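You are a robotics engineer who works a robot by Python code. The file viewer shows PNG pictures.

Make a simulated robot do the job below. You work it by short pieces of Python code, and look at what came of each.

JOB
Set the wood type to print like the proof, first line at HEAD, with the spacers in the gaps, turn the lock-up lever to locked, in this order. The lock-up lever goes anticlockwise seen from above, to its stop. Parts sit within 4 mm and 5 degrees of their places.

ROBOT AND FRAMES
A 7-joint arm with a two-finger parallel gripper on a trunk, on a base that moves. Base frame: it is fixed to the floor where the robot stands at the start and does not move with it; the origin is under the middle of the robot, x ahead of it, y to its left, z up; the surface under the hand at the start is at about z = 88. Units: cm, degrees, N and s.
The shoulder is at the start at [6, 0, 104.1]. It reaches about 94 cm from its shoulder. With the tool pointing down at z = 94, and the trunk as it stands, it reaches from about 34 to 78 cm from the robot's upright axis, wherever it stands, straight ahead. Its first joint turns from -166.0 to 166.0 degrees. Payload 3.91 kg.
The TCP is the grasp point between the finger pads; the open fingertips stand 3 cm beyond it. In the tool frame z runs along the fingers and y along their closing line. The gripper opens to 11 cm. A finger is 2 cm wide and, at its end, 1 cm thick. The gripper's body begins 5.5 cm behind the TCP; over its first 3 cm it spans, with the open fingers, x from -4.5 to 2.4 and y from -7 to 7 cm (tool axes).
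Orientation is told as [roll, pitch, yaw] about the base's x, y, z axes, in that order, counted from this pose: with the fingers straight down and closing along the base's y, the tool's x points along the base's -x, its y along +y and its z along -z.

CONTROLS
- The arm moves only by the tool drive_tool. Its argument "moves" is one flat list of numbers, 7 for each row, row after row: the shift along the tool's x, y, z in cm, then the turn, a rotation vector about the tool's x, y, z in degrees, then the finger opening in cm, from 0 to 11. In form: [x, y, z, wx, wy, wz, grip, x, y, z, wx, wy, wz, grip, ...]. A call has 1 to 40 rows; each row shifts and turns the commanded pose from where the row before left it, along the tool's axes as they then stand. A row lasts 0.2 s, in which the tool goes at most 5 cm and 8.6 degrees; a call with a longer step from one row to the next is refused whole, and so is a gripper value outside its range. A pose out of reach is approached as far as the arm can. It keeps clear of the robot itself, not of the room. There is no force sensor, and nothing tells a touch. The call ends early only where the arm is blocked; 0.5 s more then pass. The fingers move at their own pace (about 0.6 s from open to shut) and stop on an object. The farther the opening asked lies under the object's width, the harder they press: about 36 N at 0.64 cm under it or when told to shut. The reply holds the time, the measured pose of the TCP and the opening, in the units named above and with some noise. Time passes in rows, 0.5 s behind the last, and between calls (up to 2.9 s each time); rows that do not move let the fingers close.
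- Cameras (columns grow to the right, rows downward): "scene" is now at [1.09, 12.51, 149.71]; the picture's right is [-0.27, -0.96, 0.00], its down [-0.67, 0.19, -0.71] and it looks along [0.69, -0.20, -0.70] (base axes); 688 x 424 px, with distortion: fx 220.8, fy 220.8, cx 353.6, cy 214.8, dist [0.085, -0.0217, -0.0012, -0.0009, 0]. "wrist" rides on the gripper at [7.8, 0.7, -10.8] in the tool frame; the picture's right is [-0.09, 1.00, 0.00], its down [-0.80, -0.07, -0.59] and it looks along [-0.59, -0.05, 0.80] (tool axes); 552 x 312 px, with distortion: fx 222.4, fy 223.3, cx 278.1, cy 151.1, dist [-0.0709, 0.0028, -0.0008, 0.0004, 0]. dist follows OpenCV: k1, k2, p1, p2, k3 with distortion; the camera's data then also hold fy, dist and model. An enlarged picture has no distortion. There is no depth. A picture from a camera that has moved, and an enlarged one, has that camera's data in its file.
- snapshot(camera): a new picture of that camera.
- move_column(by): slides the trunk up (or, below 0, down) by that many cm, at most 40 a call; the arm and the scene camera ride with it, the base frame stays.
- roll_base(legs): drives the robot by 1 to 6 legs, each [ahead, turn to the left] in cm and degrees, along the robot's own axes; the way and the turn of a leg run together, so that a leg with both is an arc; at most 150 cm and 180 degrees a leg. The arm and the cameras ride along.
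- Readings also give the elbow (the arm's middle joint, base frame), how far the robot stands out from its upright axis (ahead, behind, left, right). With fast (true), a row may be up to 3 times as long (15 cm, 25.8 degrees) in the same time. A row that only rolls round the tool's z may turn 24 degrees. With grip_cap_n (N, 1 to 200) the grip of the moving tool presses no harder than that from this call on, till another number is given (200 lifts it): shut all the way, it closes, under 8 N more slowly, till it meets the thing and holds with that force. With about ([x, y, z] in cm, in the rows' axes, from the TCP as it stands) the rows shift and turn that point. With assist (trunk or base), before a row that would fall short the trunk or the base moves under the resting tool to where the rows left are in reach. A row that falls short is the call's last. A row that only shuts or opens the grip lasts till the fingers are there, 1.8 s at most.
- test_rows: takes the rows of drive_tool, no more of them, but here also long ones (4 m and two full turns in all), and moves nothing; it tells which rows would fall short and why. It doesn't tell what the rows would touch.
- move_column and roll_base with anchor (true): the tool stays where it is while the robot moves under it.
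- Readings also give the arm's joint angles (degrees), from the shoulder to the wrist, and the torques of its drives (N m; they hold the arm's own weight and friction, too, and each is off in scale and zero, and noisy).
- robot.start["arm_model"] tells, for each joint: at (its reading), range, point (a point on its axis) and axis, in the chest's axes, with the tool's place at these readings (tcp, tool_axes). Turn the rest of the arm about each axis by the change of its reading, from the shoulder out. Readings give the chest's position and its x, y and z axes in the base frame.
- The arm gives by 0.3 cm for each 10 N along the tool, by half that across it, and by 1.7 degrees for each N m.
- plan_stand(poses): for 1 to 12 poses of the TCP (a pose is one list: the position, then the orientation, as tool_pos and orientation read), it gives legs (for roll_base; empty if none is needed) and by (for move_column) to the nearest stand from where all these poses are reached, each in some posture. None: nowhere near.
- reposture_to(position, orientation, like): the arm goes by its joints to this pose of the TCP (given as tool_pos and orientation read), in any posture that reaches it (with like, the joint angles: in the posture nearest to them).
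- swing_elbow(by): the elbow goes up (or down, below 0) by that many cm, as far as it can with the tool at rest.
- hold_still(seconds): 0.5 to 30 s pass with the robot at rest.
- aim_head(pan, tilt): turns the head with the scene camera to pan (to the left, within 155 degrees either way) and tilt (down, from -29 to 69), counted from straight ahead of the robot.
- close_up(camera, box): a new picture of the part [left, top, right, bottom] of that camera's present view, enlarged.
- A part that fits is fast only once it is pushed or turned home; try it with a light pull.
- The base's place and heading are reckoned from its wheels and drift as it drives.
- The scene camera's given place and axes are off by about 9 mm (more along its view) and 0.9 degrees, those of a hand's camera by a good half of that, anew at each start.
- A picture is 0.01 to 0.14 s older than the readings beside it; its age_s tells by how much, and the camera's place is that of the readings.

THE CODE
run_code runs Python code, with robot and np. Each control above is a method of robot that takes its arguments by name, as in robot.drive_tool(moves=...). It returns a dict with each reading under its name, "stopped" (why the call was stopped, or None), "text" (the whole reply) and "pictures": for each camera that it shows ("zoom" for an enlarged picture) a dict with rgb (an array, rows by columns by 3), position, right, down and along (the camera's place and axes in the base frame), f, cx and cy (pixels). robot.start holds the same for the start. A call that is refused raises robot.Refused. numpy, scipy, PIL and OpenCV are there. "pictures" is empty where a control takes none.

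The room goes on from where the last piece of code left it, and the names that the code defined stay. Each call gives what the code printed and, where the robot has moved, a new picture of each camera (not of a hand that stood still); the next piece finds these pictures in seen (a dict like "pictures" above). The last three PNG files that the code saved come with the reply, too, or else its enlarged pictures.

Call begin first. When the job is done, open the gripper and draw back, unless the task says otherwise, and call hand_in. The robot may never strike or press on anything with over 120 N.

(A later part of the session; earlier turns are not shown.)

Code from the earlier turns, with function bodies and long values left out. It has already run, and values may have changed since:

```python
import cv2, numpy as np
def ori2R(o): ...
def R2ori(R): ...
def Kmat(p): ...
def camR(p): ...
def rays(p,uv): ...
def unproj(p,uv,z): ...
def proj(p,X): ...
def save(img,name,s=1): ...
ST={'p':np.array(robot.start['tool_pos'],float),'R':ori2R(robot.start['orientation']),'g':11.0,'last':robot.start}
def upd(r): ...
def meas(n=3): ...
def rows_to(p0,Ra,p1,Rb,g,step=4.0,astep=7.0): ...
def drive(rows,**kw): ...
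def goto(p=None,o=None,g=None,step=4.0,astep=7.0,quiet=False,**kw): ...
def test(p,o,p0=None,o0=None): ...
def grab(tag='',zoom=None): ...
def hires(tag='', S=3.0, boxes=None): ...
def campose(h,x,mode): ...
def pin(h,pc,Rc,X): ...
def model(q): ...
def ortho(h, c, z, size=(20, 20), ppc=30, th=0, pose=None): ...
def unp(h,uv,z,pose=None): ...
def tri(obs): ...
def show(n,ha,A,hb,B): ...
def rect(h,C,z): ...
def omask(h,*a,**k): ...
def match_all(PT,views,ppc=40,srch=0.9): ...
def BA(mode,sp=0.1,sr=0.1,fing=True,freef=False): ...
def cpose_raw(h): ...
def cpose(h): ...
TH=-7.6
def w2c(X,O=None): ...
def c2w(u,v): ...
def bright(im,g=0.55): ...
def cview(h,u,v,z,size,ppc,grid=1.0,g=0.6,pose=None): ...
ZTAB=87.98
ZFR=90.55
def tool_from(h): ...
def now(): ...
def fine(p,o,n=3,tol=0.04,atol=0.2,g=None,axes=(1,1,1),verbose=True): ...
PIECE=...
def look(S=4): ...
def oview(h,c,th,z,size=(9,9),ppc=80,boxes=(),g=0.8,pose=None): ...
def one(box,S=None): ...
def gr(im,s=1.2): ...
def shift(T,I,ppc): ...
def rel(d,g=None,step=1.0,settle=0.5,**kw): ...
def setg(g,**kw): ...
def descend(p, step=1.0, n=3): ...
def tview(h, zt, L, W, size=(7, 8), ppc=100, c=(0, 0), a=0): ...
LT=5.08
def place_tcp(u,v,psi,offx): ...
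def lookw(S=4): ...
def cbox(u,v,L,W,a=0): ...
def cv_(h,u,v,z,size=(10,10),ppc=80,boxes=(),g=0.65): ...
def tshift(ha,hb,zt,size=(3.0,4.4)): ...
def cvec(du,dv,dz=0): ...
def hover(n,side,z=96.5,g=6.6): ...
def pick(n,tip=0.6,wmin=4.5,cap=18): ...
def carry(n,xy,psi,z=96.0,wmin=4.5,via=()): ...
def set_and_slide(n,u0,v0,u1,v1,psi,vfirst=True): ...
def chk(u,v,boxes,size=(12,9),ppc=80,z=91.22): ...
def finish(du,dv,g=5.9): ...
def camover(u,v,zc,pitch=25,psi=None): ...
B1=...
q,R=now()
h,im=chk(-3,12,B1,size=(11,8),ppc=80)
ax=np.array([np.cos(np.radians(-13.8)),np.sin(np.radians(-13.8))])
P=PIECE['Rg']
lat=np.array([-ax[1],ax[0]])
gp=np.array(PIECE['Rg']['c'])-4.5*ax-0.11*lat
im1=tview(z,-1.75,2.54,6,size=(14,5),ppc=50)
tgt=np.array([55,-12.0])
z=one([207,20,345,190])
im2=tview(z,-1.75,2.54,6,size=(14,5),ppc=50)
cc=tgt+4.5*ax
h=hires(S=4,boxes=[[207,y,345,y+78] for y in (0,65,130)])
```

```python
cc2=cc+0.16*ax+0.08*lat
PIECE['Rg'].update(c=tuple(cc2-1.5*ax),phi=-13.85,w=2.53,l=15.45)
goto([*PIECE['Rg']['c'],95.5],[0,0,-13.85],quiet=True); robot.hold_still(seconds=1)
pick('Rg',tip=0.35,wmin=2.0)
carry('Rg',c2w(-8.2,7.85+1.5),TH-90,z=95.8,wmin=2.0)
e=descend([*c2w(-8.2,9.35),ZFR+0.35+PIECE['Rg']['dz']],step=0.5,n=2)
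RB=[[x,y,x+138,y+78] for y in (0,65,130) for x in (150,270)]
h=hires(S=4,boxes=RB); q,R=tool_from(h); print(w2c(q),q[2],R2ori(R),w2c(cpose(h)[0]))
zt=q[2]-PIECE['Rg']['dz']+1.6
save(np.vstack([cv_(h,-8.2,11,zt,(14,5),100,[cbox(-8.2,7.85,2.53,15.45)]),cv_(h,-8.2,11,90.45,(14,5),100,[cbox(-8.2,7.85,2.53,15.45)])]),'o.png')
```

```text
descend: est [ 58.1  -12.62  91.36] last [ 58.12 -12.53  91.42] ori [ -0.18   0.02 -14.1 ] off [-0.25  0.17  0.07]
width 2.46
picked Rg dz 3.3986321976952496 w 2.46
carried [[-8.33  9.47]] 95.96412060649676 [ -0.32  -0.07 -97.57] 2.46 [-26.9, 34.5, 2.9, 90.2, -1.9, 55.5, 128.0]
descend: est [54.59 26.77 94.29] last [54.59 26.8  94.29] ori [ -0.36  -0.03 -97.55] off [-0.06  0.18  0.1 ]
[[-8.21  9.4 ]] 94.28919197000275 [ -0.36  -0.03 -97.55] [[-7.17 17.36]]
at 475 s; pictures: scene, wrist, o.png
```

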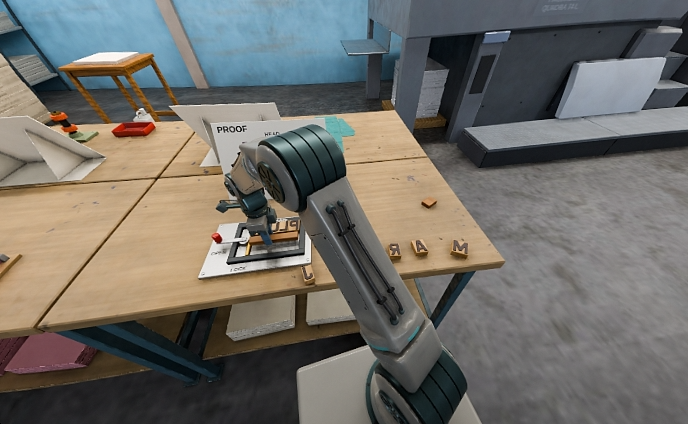

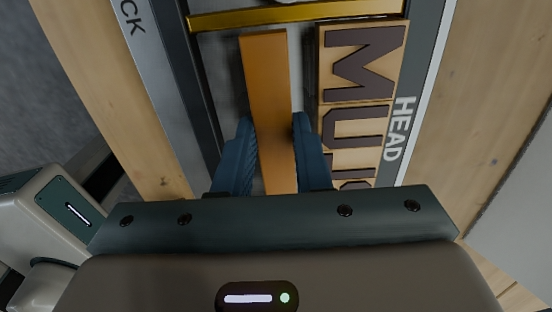

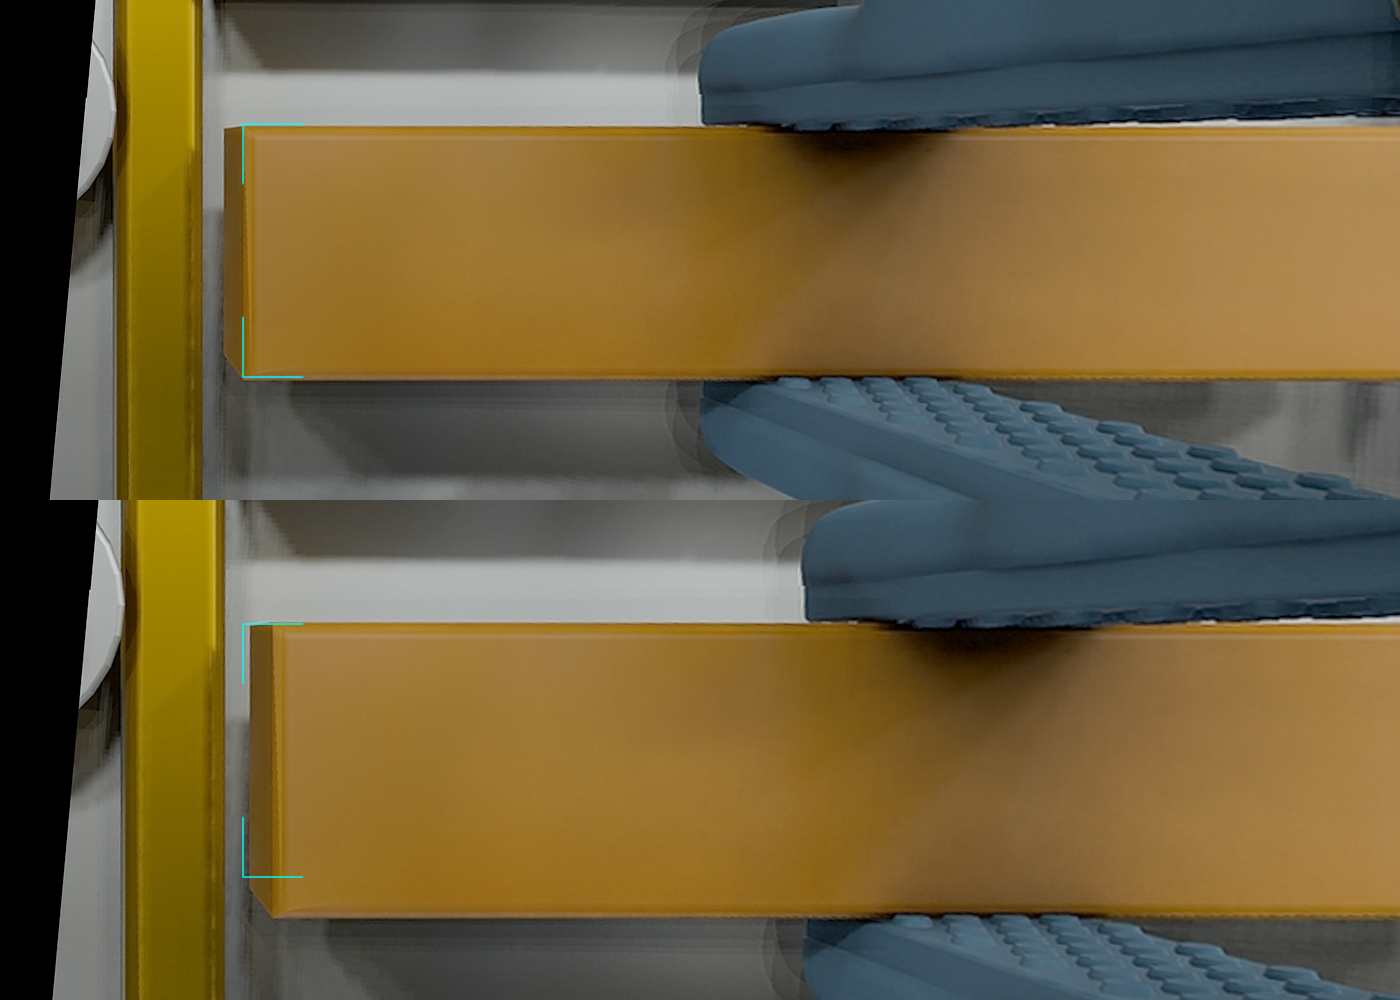

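```python
def rgview():
    h=hires(S=4,boxes=RB); q,R=tool_from(h); print(w2c(q),q[2],R2ori(R),ST['last']['joint torques'])
    zt=q[2]-PIECE['Rg']['dz']+1.6
    return h,np.hstack([cv_(h,-8.2,15,zt,(4,4),100,[cbox(-8.2,7.85,2.53,15.45)]),cv_(h,-8.2,15,90.45,(4,4),100,[cbox(-8.2,7.85,2.53,15.45)])])
rel(cvec(0,0.1,-0.15),step=0.1)
h1,im1=rgview()
rel(cvec(0,0,-0.55),step=0.1)
h2,im2=rgview()
save(np.vstack([im1,im2]),'o.png')
save(np.vstack([tview(hh,-1.8,2.53,12.4,size=(14,4),ppc=60) for hh in (h1,h2)]),'o1.png')
```

```text
[[-8.19  9.39]] 94.18081642094307 [ -0.29  -0.05 -97.58] [-0.06, -21.5, 1.92, -6.91, 0.05, 0.17, -0.15]
[[-8.15  9.46]] 93.64734594909893 [ -0.37  -0.09 -97.63] [-0.15, -21.68, 1.94, -6.92, 0.04, 0.11, -0.15]
at 480 s; pictures: scene, wrist, o.png, o1.png
```

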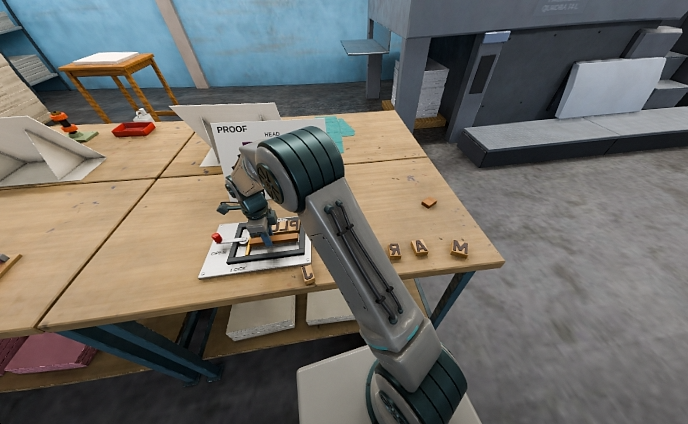

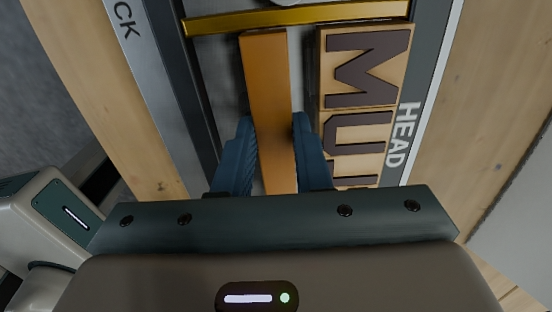

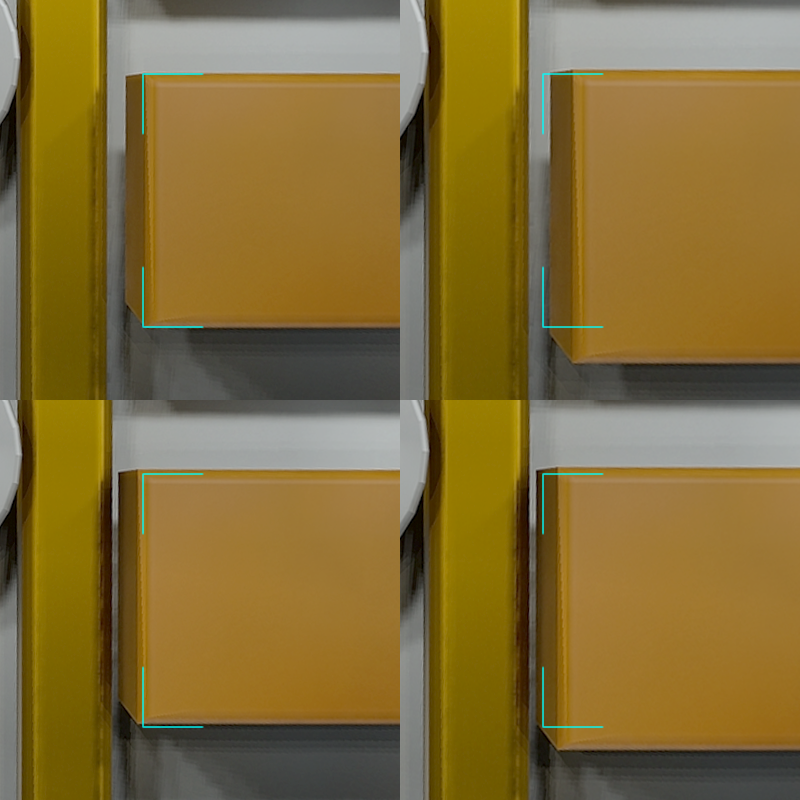

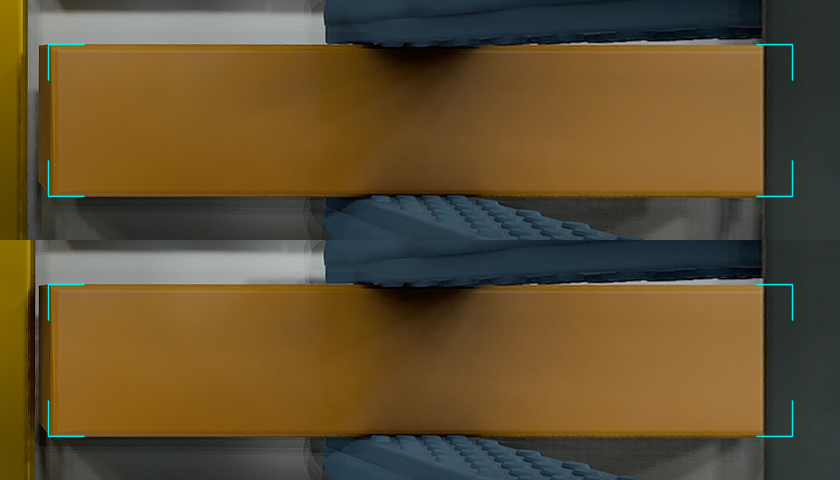

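```python
rel([0,0,-0.5],step=0.1); q,R=now(); print(w2c(q),q[2],ST['last']['joint torques'])
rel([0,0,-0.52],step=0.1); q,R=now(); print(w2c(q),q[2],ST['last']['joint torques'])
setg(3.2); rel([0,0,2.5],step=0.6)
setg(0)
xy=c2w(-11.1,7.85); goto([xy[0],xy[1],ST['p'][2]],step=1,quiet=True); robot.hold_still(seconds=0.5)
h=lookw(); im1=cv_(h,-8.2,8,90.78,(19,10),60,[cbox(-8.2,7.85,2.53,15.45)])
save(im1,'o.png'); print(w2c(tool_from(h)[0]))
```

```text
[[-8.16  9.53]] 93.12460624805078 [-0.19, -21.81, 1.97, -7.02, 0.03, 0.16, -0.16]
[[-8.18  9.39]] 92.61032173164473 [-0.01, -21.86, 2.09, -6.88, 0.04, 0.16, -0.15]
width 3.17
width 0.0
[[-11.1    7.98]]
at 493 s; pictures: scene, wrist, o.png
```

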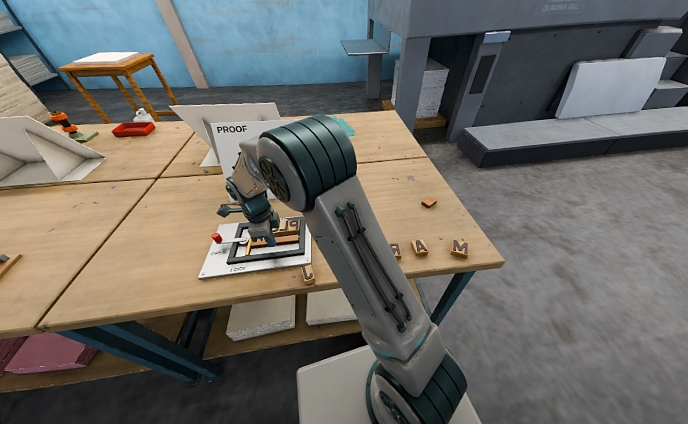

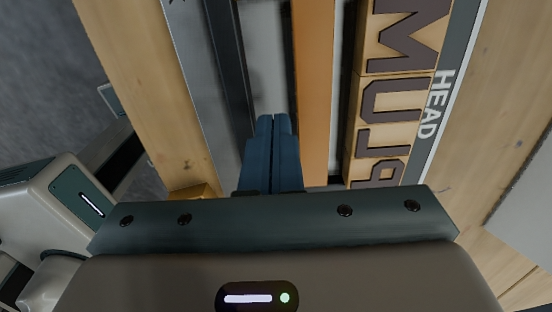

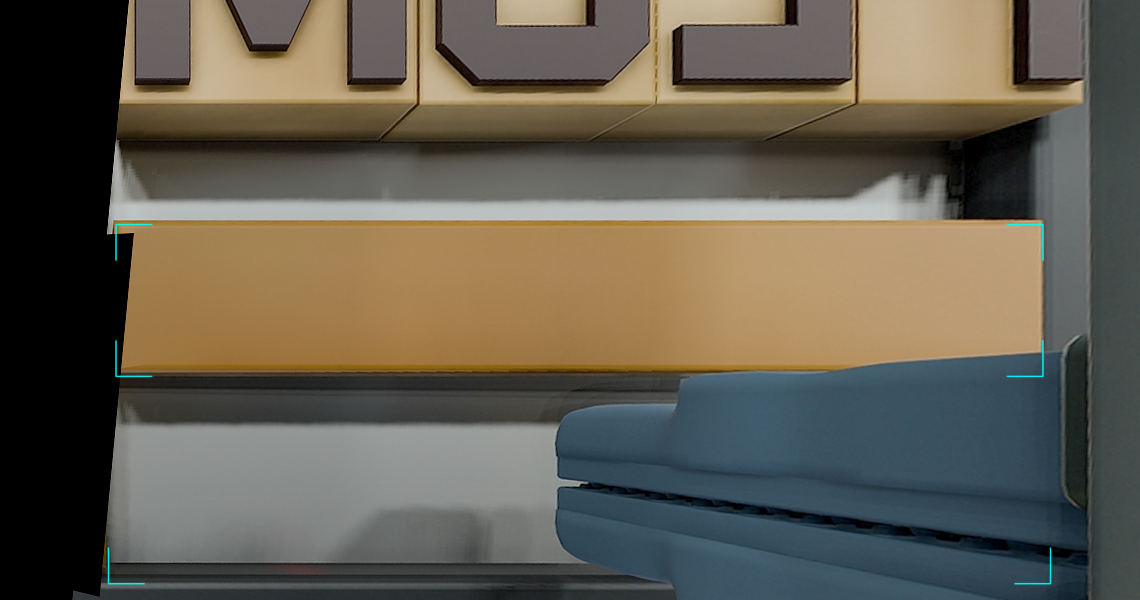

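```python
e=descend([*c2w(-11.15,7.85),92.65],step=0.6,n=2)
cur=w2c(e)[0]
rel(cvec(-9.05-cur[0],0),step=0.2)
h=lookw(); q,R=tool_from(h); print(w2c(q),q[2],ST['last']['joint torques'])
save(cv_(h,-7.5,8,90.78,(19,7),80,[cbox(-5.1-1.27,7.85,2.53,15.45)]),'o.png')
```

```text
descend: est [51.57 25.68 92.65] last [51.66 25.7  92.64] ori [ -0.24  -0.19 -97.82] off [0.05 0.1  0.17]
[[-9.15  7.96]] 92.56540886007812 [-0.08, -20.86, 1.89, -6.56, 0.01, 0.15, -0.15]
at 501 s; pictures: scene, wrist, o.png
```

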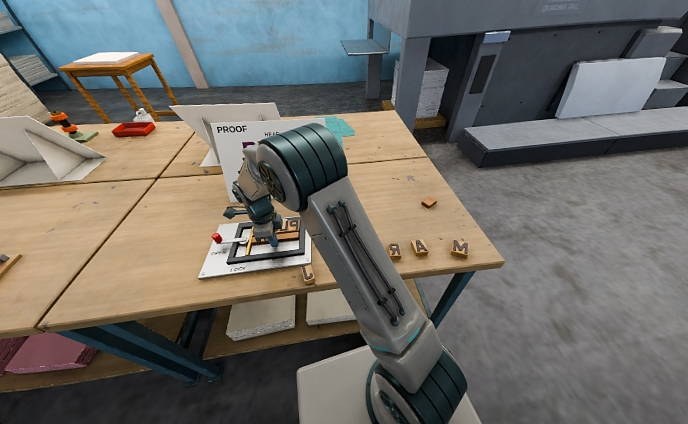

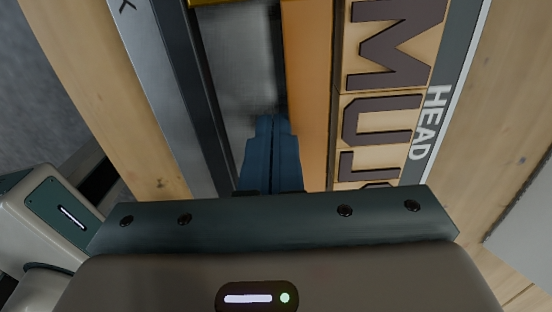

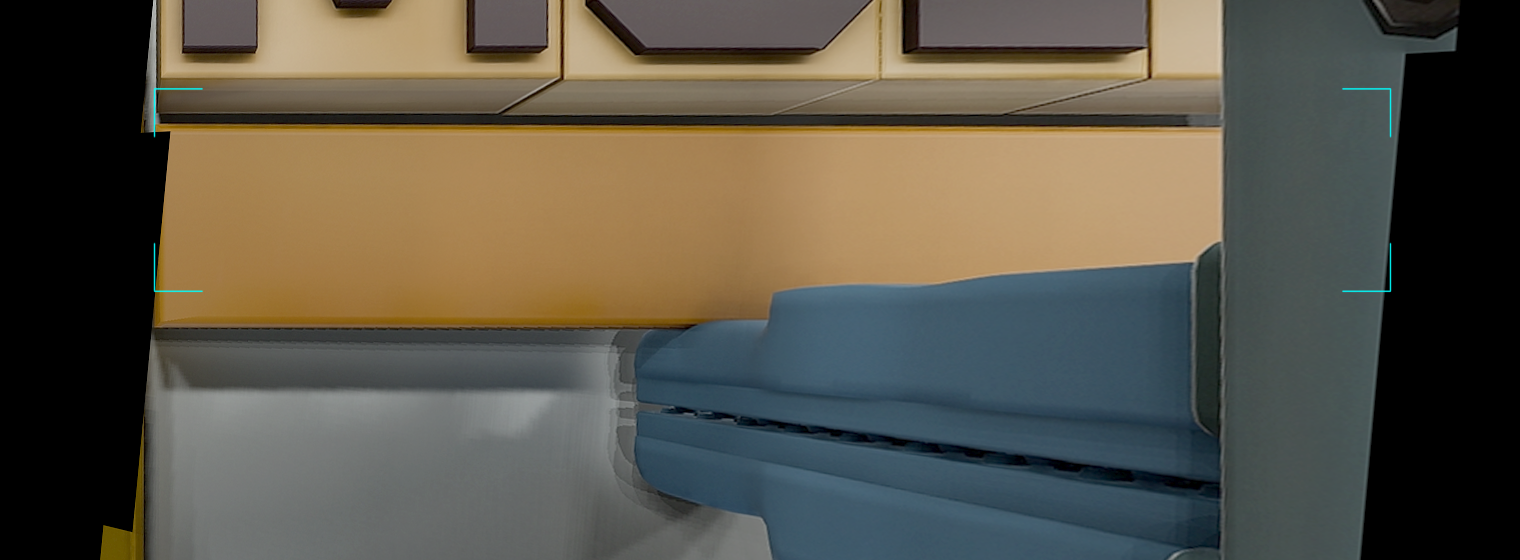

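```python
def tq(): return np.array(ST['last']['joint torques'])
def push_until(dirv,first,step,nmax,thr=0.5):
    t0=tq(); dirv=np.array(dirv,float); tot=0
    for k in range(nmax):
        d=first if k==0 else step
        rel(dirv*d,step=0.1); tot+=d; dt=tq()-t0; print('  %.2f'%tot,dt)
        if np.hypot(dt[4],dt[5])>thr: return tot
    return None
push_until(cvec(1,0),0.35,0.06,7)
rel(cvec(-0.5,0),step=0.2); rel([0,0,3],step=1)
camover(-8.5,7.85,109,pitch=25)
setg(11)
h=hires(S=5,boxes=[[x,y,x+110,y+62] for y in (0,55,110) for x in (130,230,330)])
save(cview(h,-8.5,7.85,90.7,(19,11),90,grid=1.0,g=0.6),'o.png')
```

```text
0.35 [-0.03 -0.37  0.07  0.02  0.03 -0.01  0.  ]
  0.41 [-0.01 -0.04 -0.02 -0.14  0.02  0.03 -0.01]
  0.47 [ 0.23 -0.16 -0.17  0.05 -0.04 -0.04 -0.01]
  0.53 [ 0.18  0.03 -0.18 -0.07 -0.05 -0.02  0.01]
  0.59 [ 1.22 -0.21 -1.01 -0.42 -0.34 -0.22  0.01]
  0.65 [ 1.21 -0.21 -0.81 -0.99 -0.35 -0.45  0.01]
tcp [56.59 23.97 95.87]
width 11.0
at 517 s; pictures: scene, wrist, o.png
```

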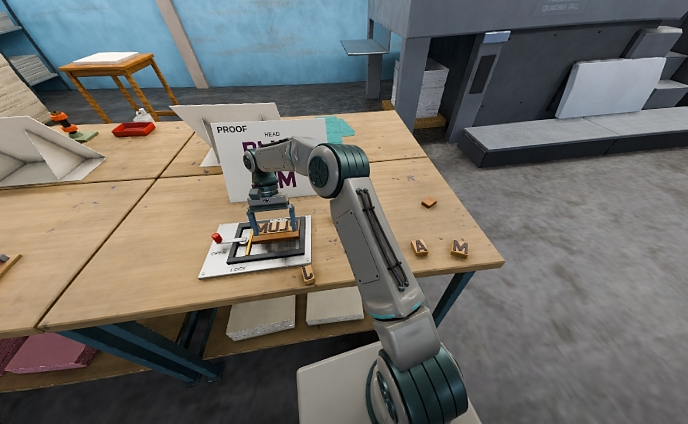

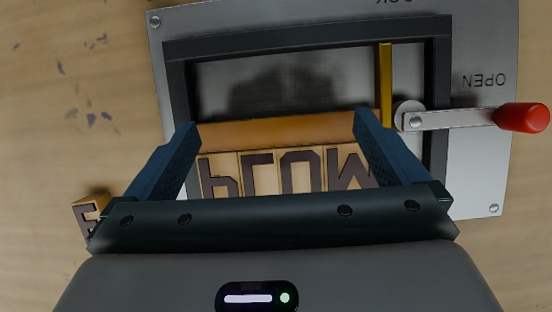

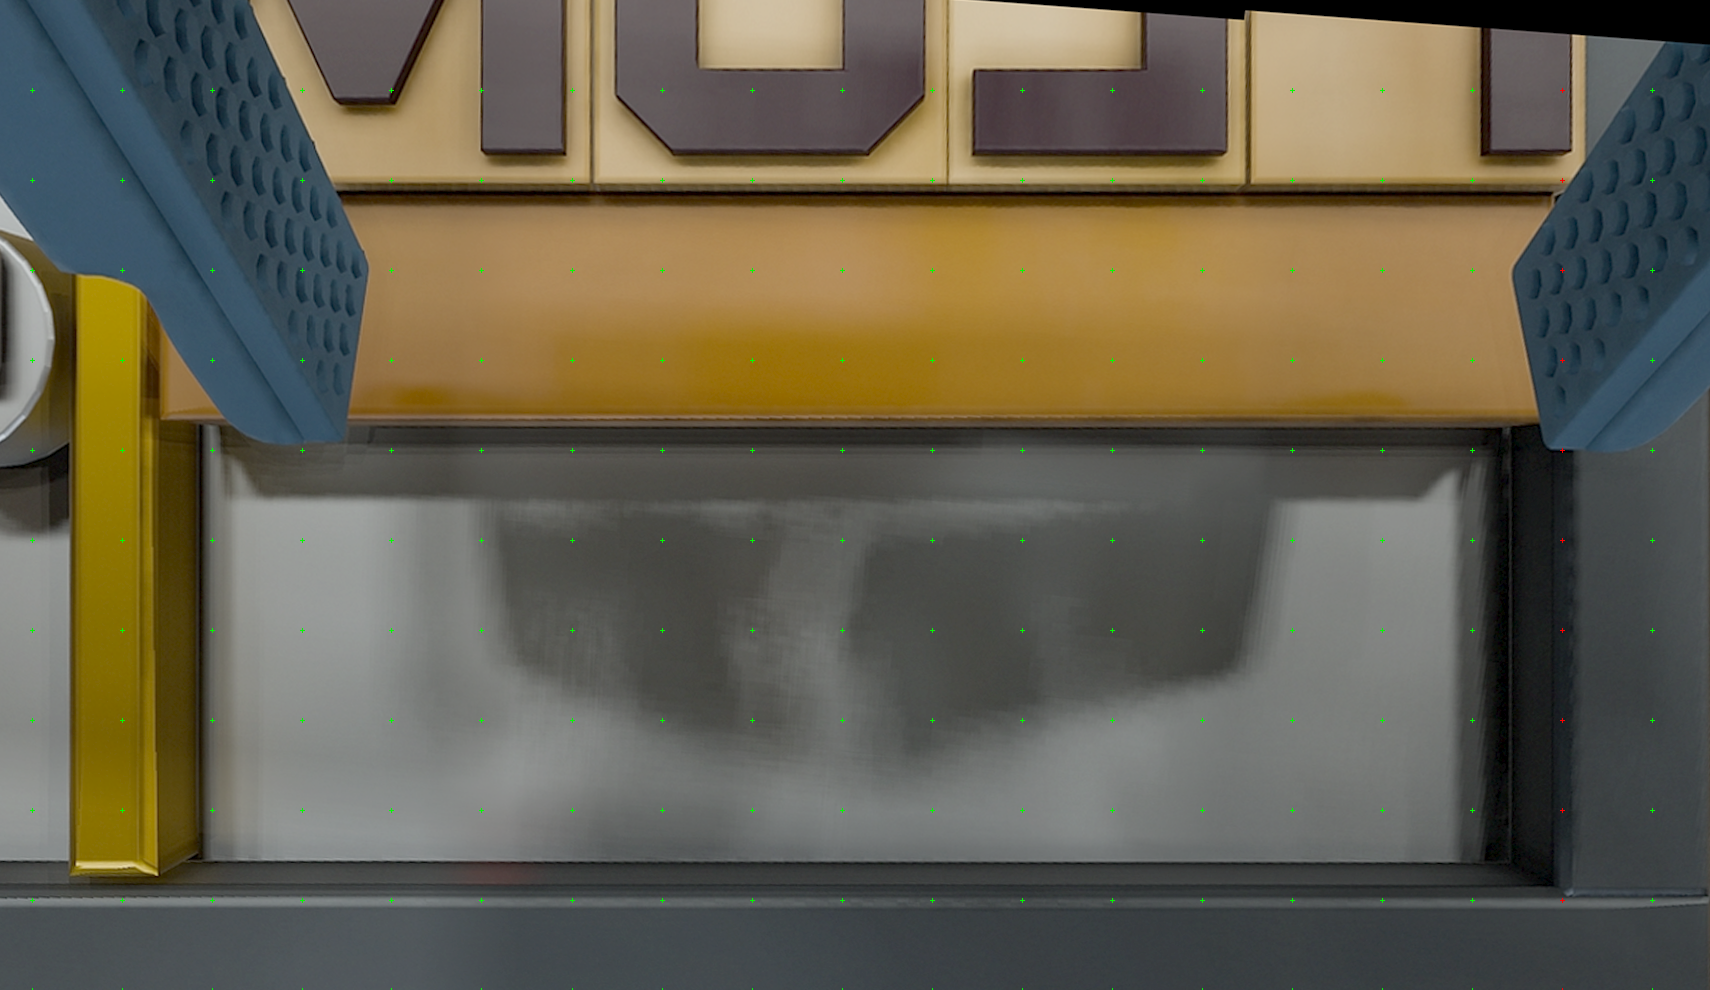

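```python
goto([52,22,99],[0,0,-7.6],g=5.0,quiet=True)
h,im2=hover('J',0,g=4.8); save(im2,'o.png')
```

```text
hover [39.5  16.72 96.65] [0.16 0.04 7.84] [1.9, 13.0, 31.3, 126.7, -9.8, 42.5, 28.1]
at 523 s; pictures: scene, wrist, o.png
```

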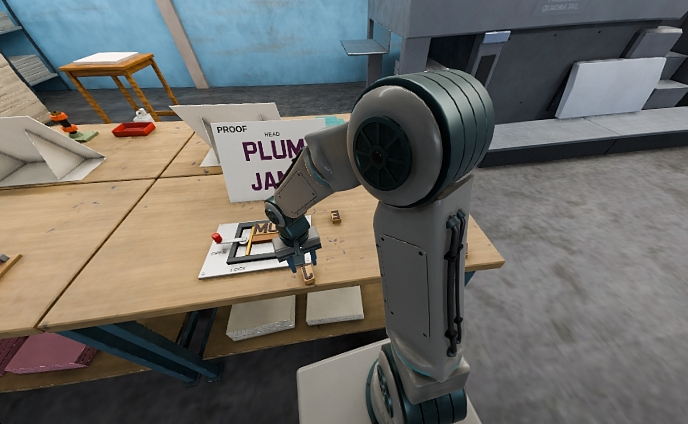

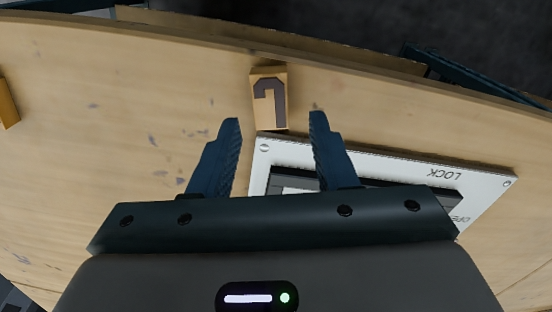

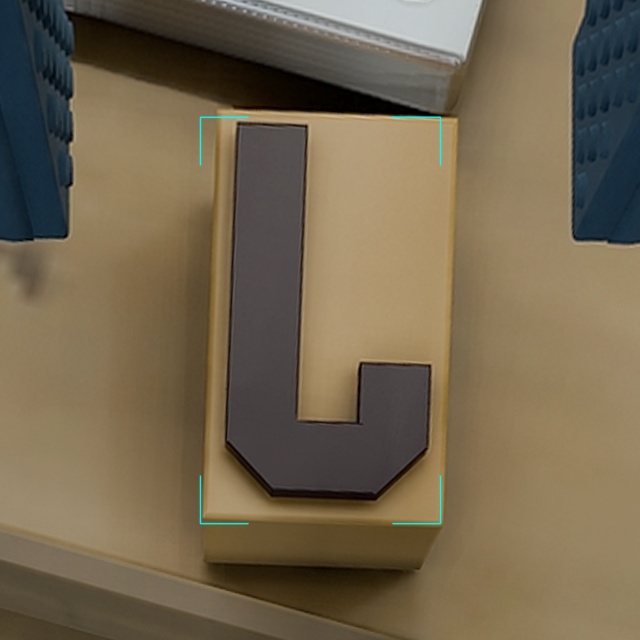

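```python
def adj(n,right,up,drot,**k):
    P=PIECE[n]; a=np.radians(P['phi']); c=np.array(P['c'])+up*np.array([np.cos(a),np.sin(a)])+right*np.array([np.sin(a),-np.cos(a)])
    P.update(c=tuple(c),phi=P['phi']+drot,**k)
adj('J',0.125,0.04,-2.1)
goto(o=[0,0,PIECE['J']['phi']],quiet=True)
pick('J',wmin=2.5)
U2=-10.31
carry('J',c2w(U2,3.7),TH,z=95.6,wmin=2.5)
e=descend([*c2w(U2,3.7),90.78+0.25+PIECE['J']['dz']],step=0.5,n=2)
def laneview(n,v):
    P=PIECE[n]
    h=hires(S=5,boxes=[[x,y,x+110,y+62] for y in (30,85,135) for x in (170,270)]); q,R=tool_from(h); print(w2c(q),q[2],R2ori(R),tq())
    zb=q[2]-P['dz']; b=[cbox(U2,v,LT,P['w'])]
    return h,np.hstack([cv_(h,-10.8,v,z,(P['w']+2.6,8),90,b,g=0.55) for z in (zb+2.0,zb,90.55)])
h,im=laneview('J',3.7); save(im,'o.png')
```

```text
descend: est [39.45 16.39 91.59] last [39.44 16.48 91.6 ] ori [0.14 0.12 5.92] off [-0.06  0.18  0.13]
width 2.92
picked J dz 3.597298061864592 w 2.92
carried [[-10.21   3.9 ]] 95.66543284392095 [ 0.08  0.1  -7.76] 2.92 [-6.4, 30.4, 24.8, 101.6, -15.5, 51.5, 45.7]
descend: est [51.79 21.4  94.67] last [51.82 21.38 94.71] ori [ 0.11  0.09 -7.75] off [-0.01  0.05  0.1 ]
[[-10.24   3.67]] 94.70680921696996 [ 0.11  0.09 -7.75] [ -0.04 -18.83   3.74  -6.48   0.02   0.17  -0.14]
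at 543 s; pictures: scene, wrist, o.png
```

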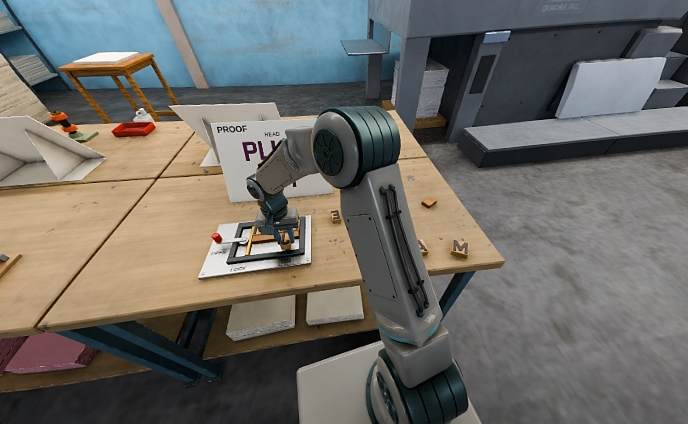

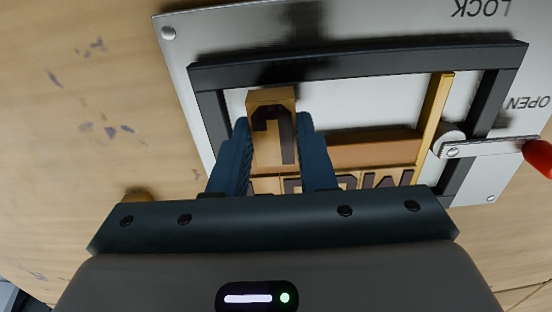

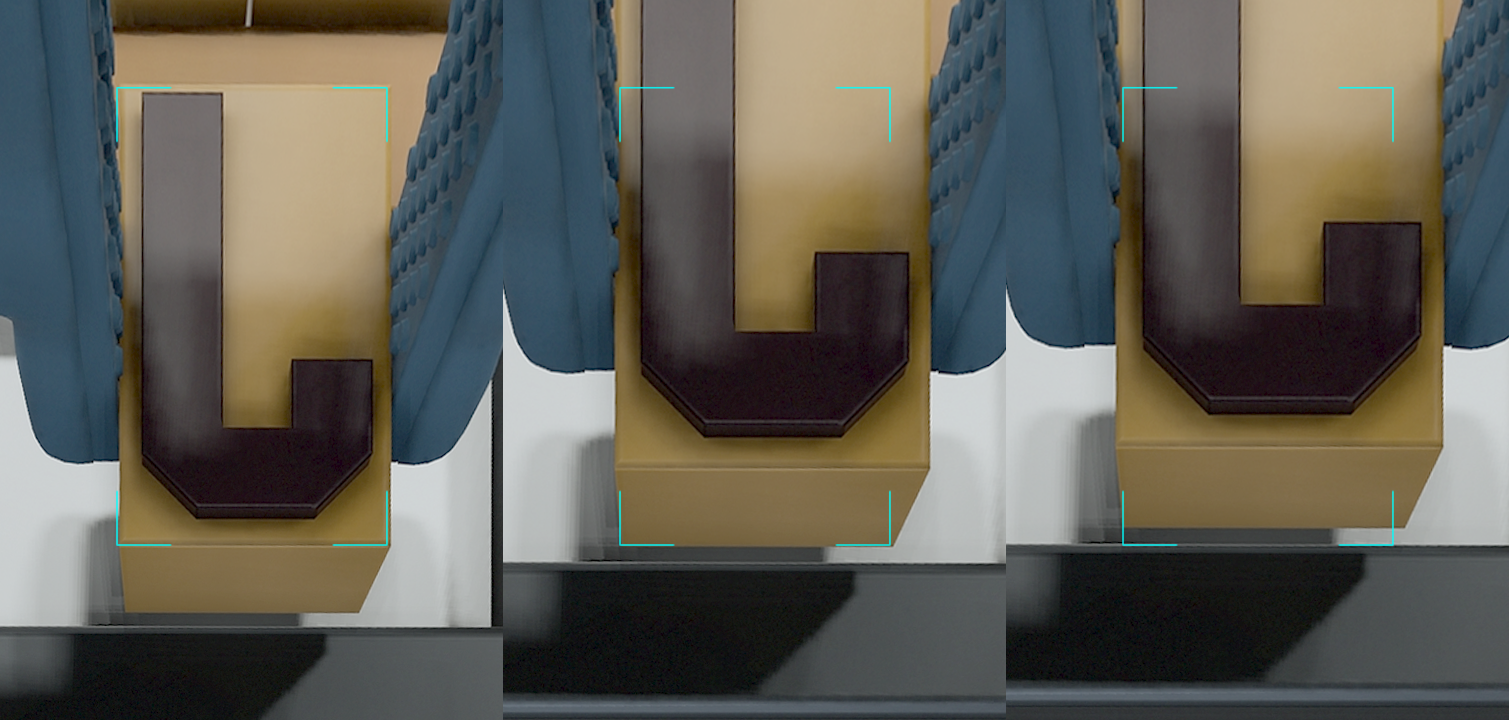

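```python
def lanewide(n,v,vc):
    P=PIECE[n]
    h=hires(S=5,boxes=[[x,y,x+110,y+62] for y in (40,95,135) for x in (170,270,370)]); q,R=tool_from(h); print(w2c(q),q[2],R2ori(R),tq())
    return h
h=lanewide('J',3.7,8)
def profile(h,v,z,u0,u1,wid=1.0):
    im=ortho(h,c2w((u0+u1)/2,v),z,(wid,u1-u0),100,th=TH).astype(float).mean(1)
    u=(u0+u1)/2+(im.shape[0]/2-np.arange(im.shape[0]))/100
    g=np.linalg.norm(np.gradient(cv2.GaussianBlur(im[:,None,:],(0,0),1.0)[:,0],axis=0),axis=1)
    pk=[i for i in range(1,len(g)-1) if g[i]>g[i-1] and g[i]>=g[i+1] and g[i]>2]
    pk=sorted(pk,key=lambda i:-g[i])[:4]
    return [(round(u[i],2),round(g[i],1)) for i in sorted(pk)]
q,R=tool_from(h); zb=q[2]-PIECE['J']['dz']
print('reglet foot edge',profile(h,10,90.78,-8.3,-7.2))
print('reglet head edge',profile(h,10,90.78,-5.6,-4.7))
print('wall',profile(h,7,90.45,-13.4,-12.4), profile(h,3.7,90.45,-13.1,-12.7))
print('J bottom',profile(h,3.7,zb,-13.2,-12.5),'J top',profile(h,3.3,zb+2,-13.2,-12.7),profile(h,3.0,zb+2,-8,-7.4))
save(cview(h,-10,7,90.78,(12,8),100,grid=1,g=0.6),'o.png')
```

```text
[[-10.24   3.67]] 94.70680619756234 [ 0.11  0.04 -7.75] [  0.   -18.83   3.68  -6.53   0.04   0.17  -0.17]
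reglet foot edge [(np.float64(-7.36), np.float64(13.5)), (np.float64(-7.46), np.float64(5.8)), (np.float64(-7.5), np.float64(14.3))]
reglet head edge [(np.float64(-4.88), np.float64(3.1)), (np.float64(-4.94), np.float64(6.7)), (np.float64(-4.99), np.float64(3.2)), (np.float64(-5.11), np.float64(17.9))]
wall [(np.float64(-12.81), np.float64(67.7)), (np.float64(-12.88), np.float64(2.6)), (np.float64(-12.94), np.float64(7.8)), (np.float64(-12.98), np.float64(2.6))] [(np.float64(-12.8), np.float64(12.1)), (np.float64(-12.83), np.float64(13.4)), (np.float64(-12.91), np.float64(5.8))]
J bottom [(np.float64(-12.86), np.float64(12.8)), (np.float64(-13.04), np.float64(11.7)), (np.float64(-13.06), np.float64(13.3)), (np.float64(-13.14), np.float64(6.2))] J top [(np.float64(-12.77), np.float64(3.5)), (np.float64(-12.81), np.float64(3.9)), (np.float64(-12.86), np.float64(13.3)), (np.float64(-12.89), np.float64(7.4))] [(np.float64(-7.74), np.float64(13.9)), (np.float64(-7.76), np.float64(3.8)), (np.float64(-7.81), np.float64(4.6))]
at 544 s; pictures: scene, wrist, o.png
```

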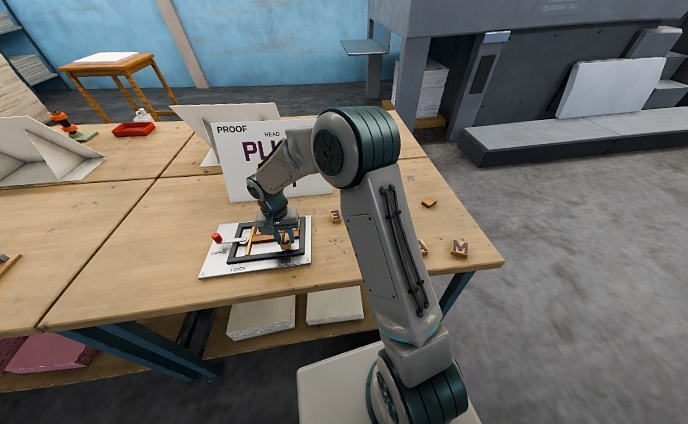

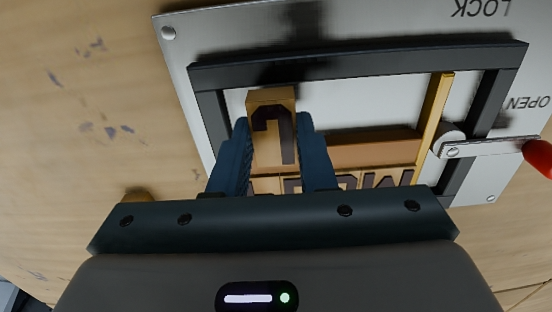

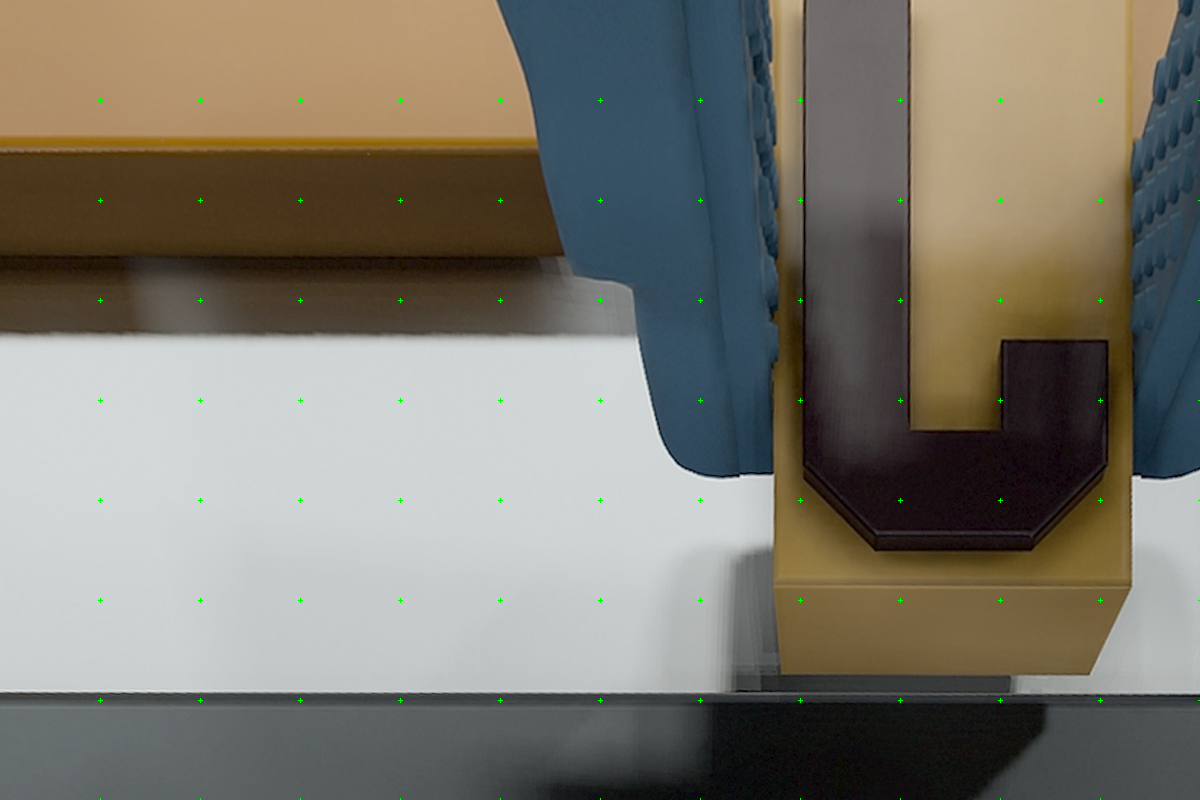

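```python
def edge(h,v,z,u0,u1,wid=1.0,first=None):
    pk=profile(h,v,z,u0,u1,wid); m=max(p[1] for p in pk)
    if first=='head': return float([p for p in pk if p[1]>0.45*m][0][0])
    return float(max(pk,key=lambda p:p[1])[0])
def footgap(n,v,vw):
    h=hires(S=5,boxes=[[x,y,x+110,y+62] for y in (40,90) for x in (170,260,350)]); q,R=tool_from(h); zb=q[2]-PIECE[n]['dz']
    wall=edge(h,vw,90.45,-13.2,-12.5); 
    if 'foot' not in PIECE[n]:
        PIECE[n]['foot']=None
    top=edge(h,v-0.6,zb+2.0,q_u(q)-2.54-0.22,q_u(q)-2.54+0.12)
    print('tcp',w2c(q),'zb %.2f'%zb,'wall',wall,'foot',top,'foot-tcp %.2f'%(top-q_u(q)),'gap %.2f'%(top-wall),tq())
    return h,top-wall,zb
def q_u(q): return w2c(q)[0][0]
def lower(dz,step=0.1,thr=1.3,chunk=0.15):
    t0=tq(); n=int(np.ceil(dz/chunk-1e-9))
    for k in range(n):
        rel([0,0,-dz/n],step=step); dt=tq()-t0
        if dt[1]>thr:
            print('contact after %.2f'%((k+1)*dz/n),dt); return (k+1)*dz/n
    print('free',dt); return None
rel(cvec(0.15,0,-0.12),step=0.1)
h,gap,zb=footgap('J',3.7,7)
save(cview(h,-12,4.5,90.55,(7,4),100,grid=1,g=0.6),'o.png')
```

```text
tcp [[-10.2   3.7]] zb 90.97 wall -12.92 foot -12.81 foot-tcp -2.61 gap 0.11 [ -0.08 -18.75   3.8   -6.48   0.05   0.2   -0.16]
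at 547 s; pictures: scene, wrist, o.png
```

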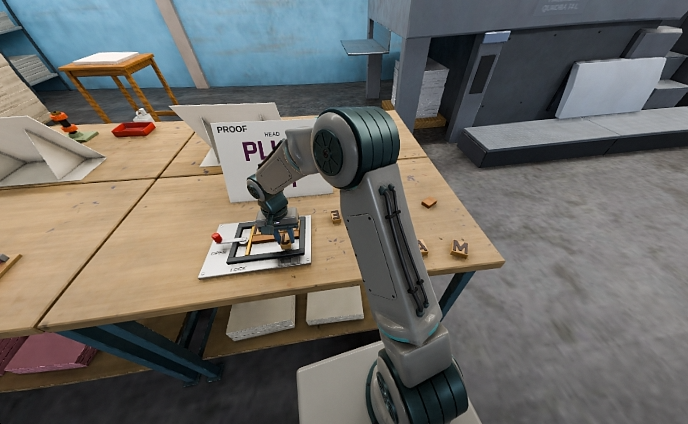

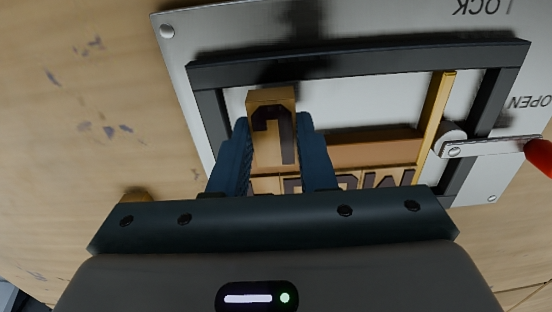

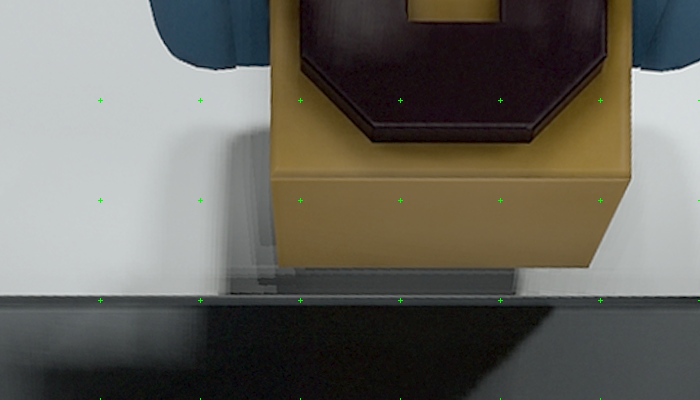

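```python
c=lower(0.9)
if c is None:
    c=lower(0.95)
    q,R=now(); print(w2c(q),q[2]-PIECE['J']['dz'])
```

```text
free [ 0.03 -0.31 -0.01  0.18  0.   -0.02  0.  ]
free [-0.18  1.28 -0.07  0.78  0.08 -0.05  0.03]
[[-10.16   3.85]] 89.22309192208365
at 562 s; pictures: scene, wrist
```

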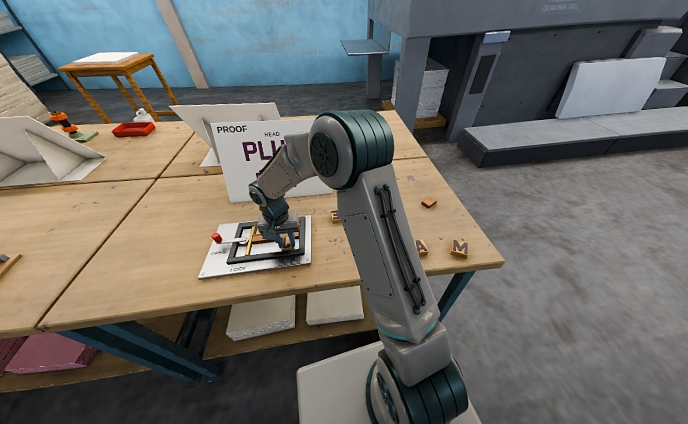

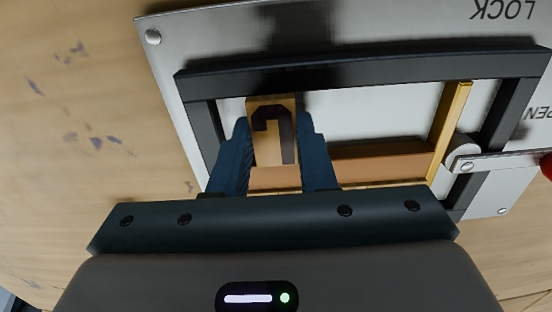

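```python
setg(3.7); rel([0,0,1.0],step=0.5)
q,R=now(); print(w2c(q),q[2]); v=w2c(q)[0][1]
rel(cvec(0,-(v-1.5+0.35)+0.3),step=0.25)
push_until(cvec(0,-1),0.1,0.07,9,thr=0.4)
rel(cvec(0,0.35),step=0.2); rel([0,0,3],step=1)
B2=[cbox(U2,1.5,LT,3.0)]
h,im1=chk(-9.5,3,B1+B2,size=(9,8),z=91.18)
goto([50,10,98],g=5.6,quiet=True)
h,im2=hover('A',0,g=5.6)
save(np.hstack([im1,im2]),'o.png')
```

```text
width 3.76
[[-10.24   3.81]] 93.46443058136133
  0.10 [-0.33  0.13  0.3  -0.09  0.07 -0.05  0.03]
  0.17 [-0.19 -0.07  0.45  0.12  0.11 -0.11  0.  ]
  0.24 [0.11 0.15 0.1  0.17 0.03 0.07 0.  ]
  0.31 [ 0.19  0.08 -0.04  0.22  0.02  0.05  0.01]
  0.38 [ 0.78  0.2  -0.56  0.94 -0.12  0.45  0.01]
tcp [[-10.18   1.27]] 96.57993126692469 [ 0.    0.09 -7.7 ] 3.7
hover [ 38.88 -20.61  96.6 ] [ 0.02 -0.03 -6.7 ] [45.0, 13.6, 14.4, 124.2, -4.9, 42.7, -20.7]
at 582 s; pictures: scene, wrist, o.png
```

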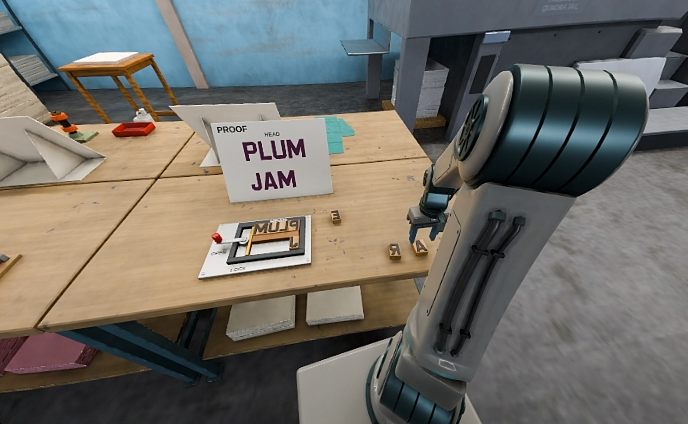

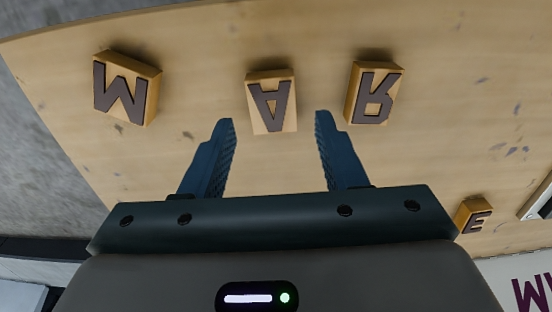

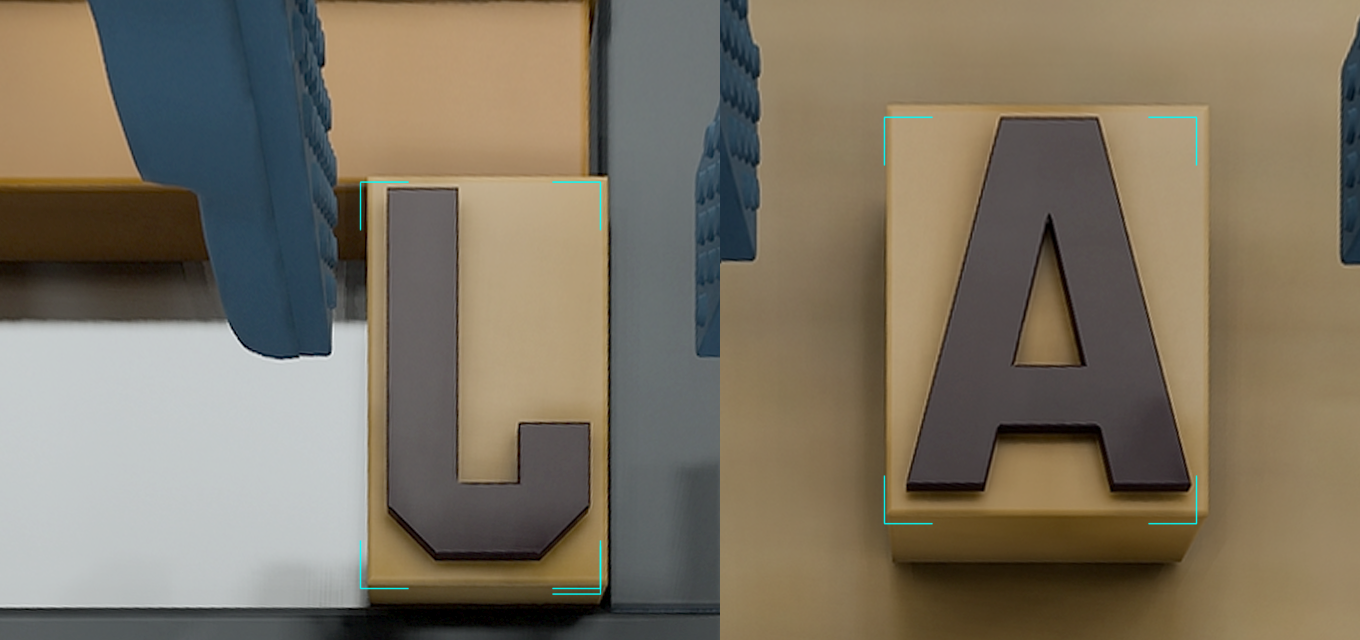

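```python
adj('A',0.09,0.1,-0.1,w=4.02)
pick('A',wmin=3.5)
carry('A',c2w(U2,7.1),TH,z=95.9,wmin=3.5,via=[(48,-12)])
e=descend([*c2w(U2,7.1),90.78+0.25+PIECE['A']['dz']],step=0.5,n=2)
h,gap,zb=footgap('A',7.1+0.6,11)
q,R=tool_from(h)
print('A bottom',profile(h,7.1,zb,q_u(q)-2.85,q_u(q)-2.3))
save(cv_(h,-12,8,zb+2,(8,4),100,[cbox(q_u(q),w2c(q)[0][1],LT,4.02)]),'o.png')
```

```text
descend: est [ 39.07 -20.91  91.57] last [ 39.03 -20.93  91.55] ori [ 0.09 -0.07 -6.68] off [-0.16  0.12  0.1 ]
width 3.92
picked A dz 3.583255959130355 w 3.92
carried [[-10.13   7.16]] 96.02778351641423 [-0.12  0.15 -7.72] 3.92 [-11.6, 32.3, 22.5, 97.1, -14.7, 53.7, 47.5]
descend: est [52.15 24.82 94.58] last [52.09 24.85 94.55] ori [-0.04  0.13 -7.68] off [ 0.04 -0.02  0.12]
tcp [[-10.43   7.14]] zb 90.96 wall -12.88 foot -12.98 foot-tcp -2.55 gap -0.10 [ -0.08 -19.68   3.7   -6.59   0.06   0.19  -0.16]
A bottom [(np.float64(-13.0), np.float64(12.1)), (np.float64(-13.05), np.float64(9.2)), (np.float64(-13.09), np.float64(13.3)), (np.float64(-13.15), np.float64(4.9))]
at 607 s; pictures: scene, wrist, o.png
```

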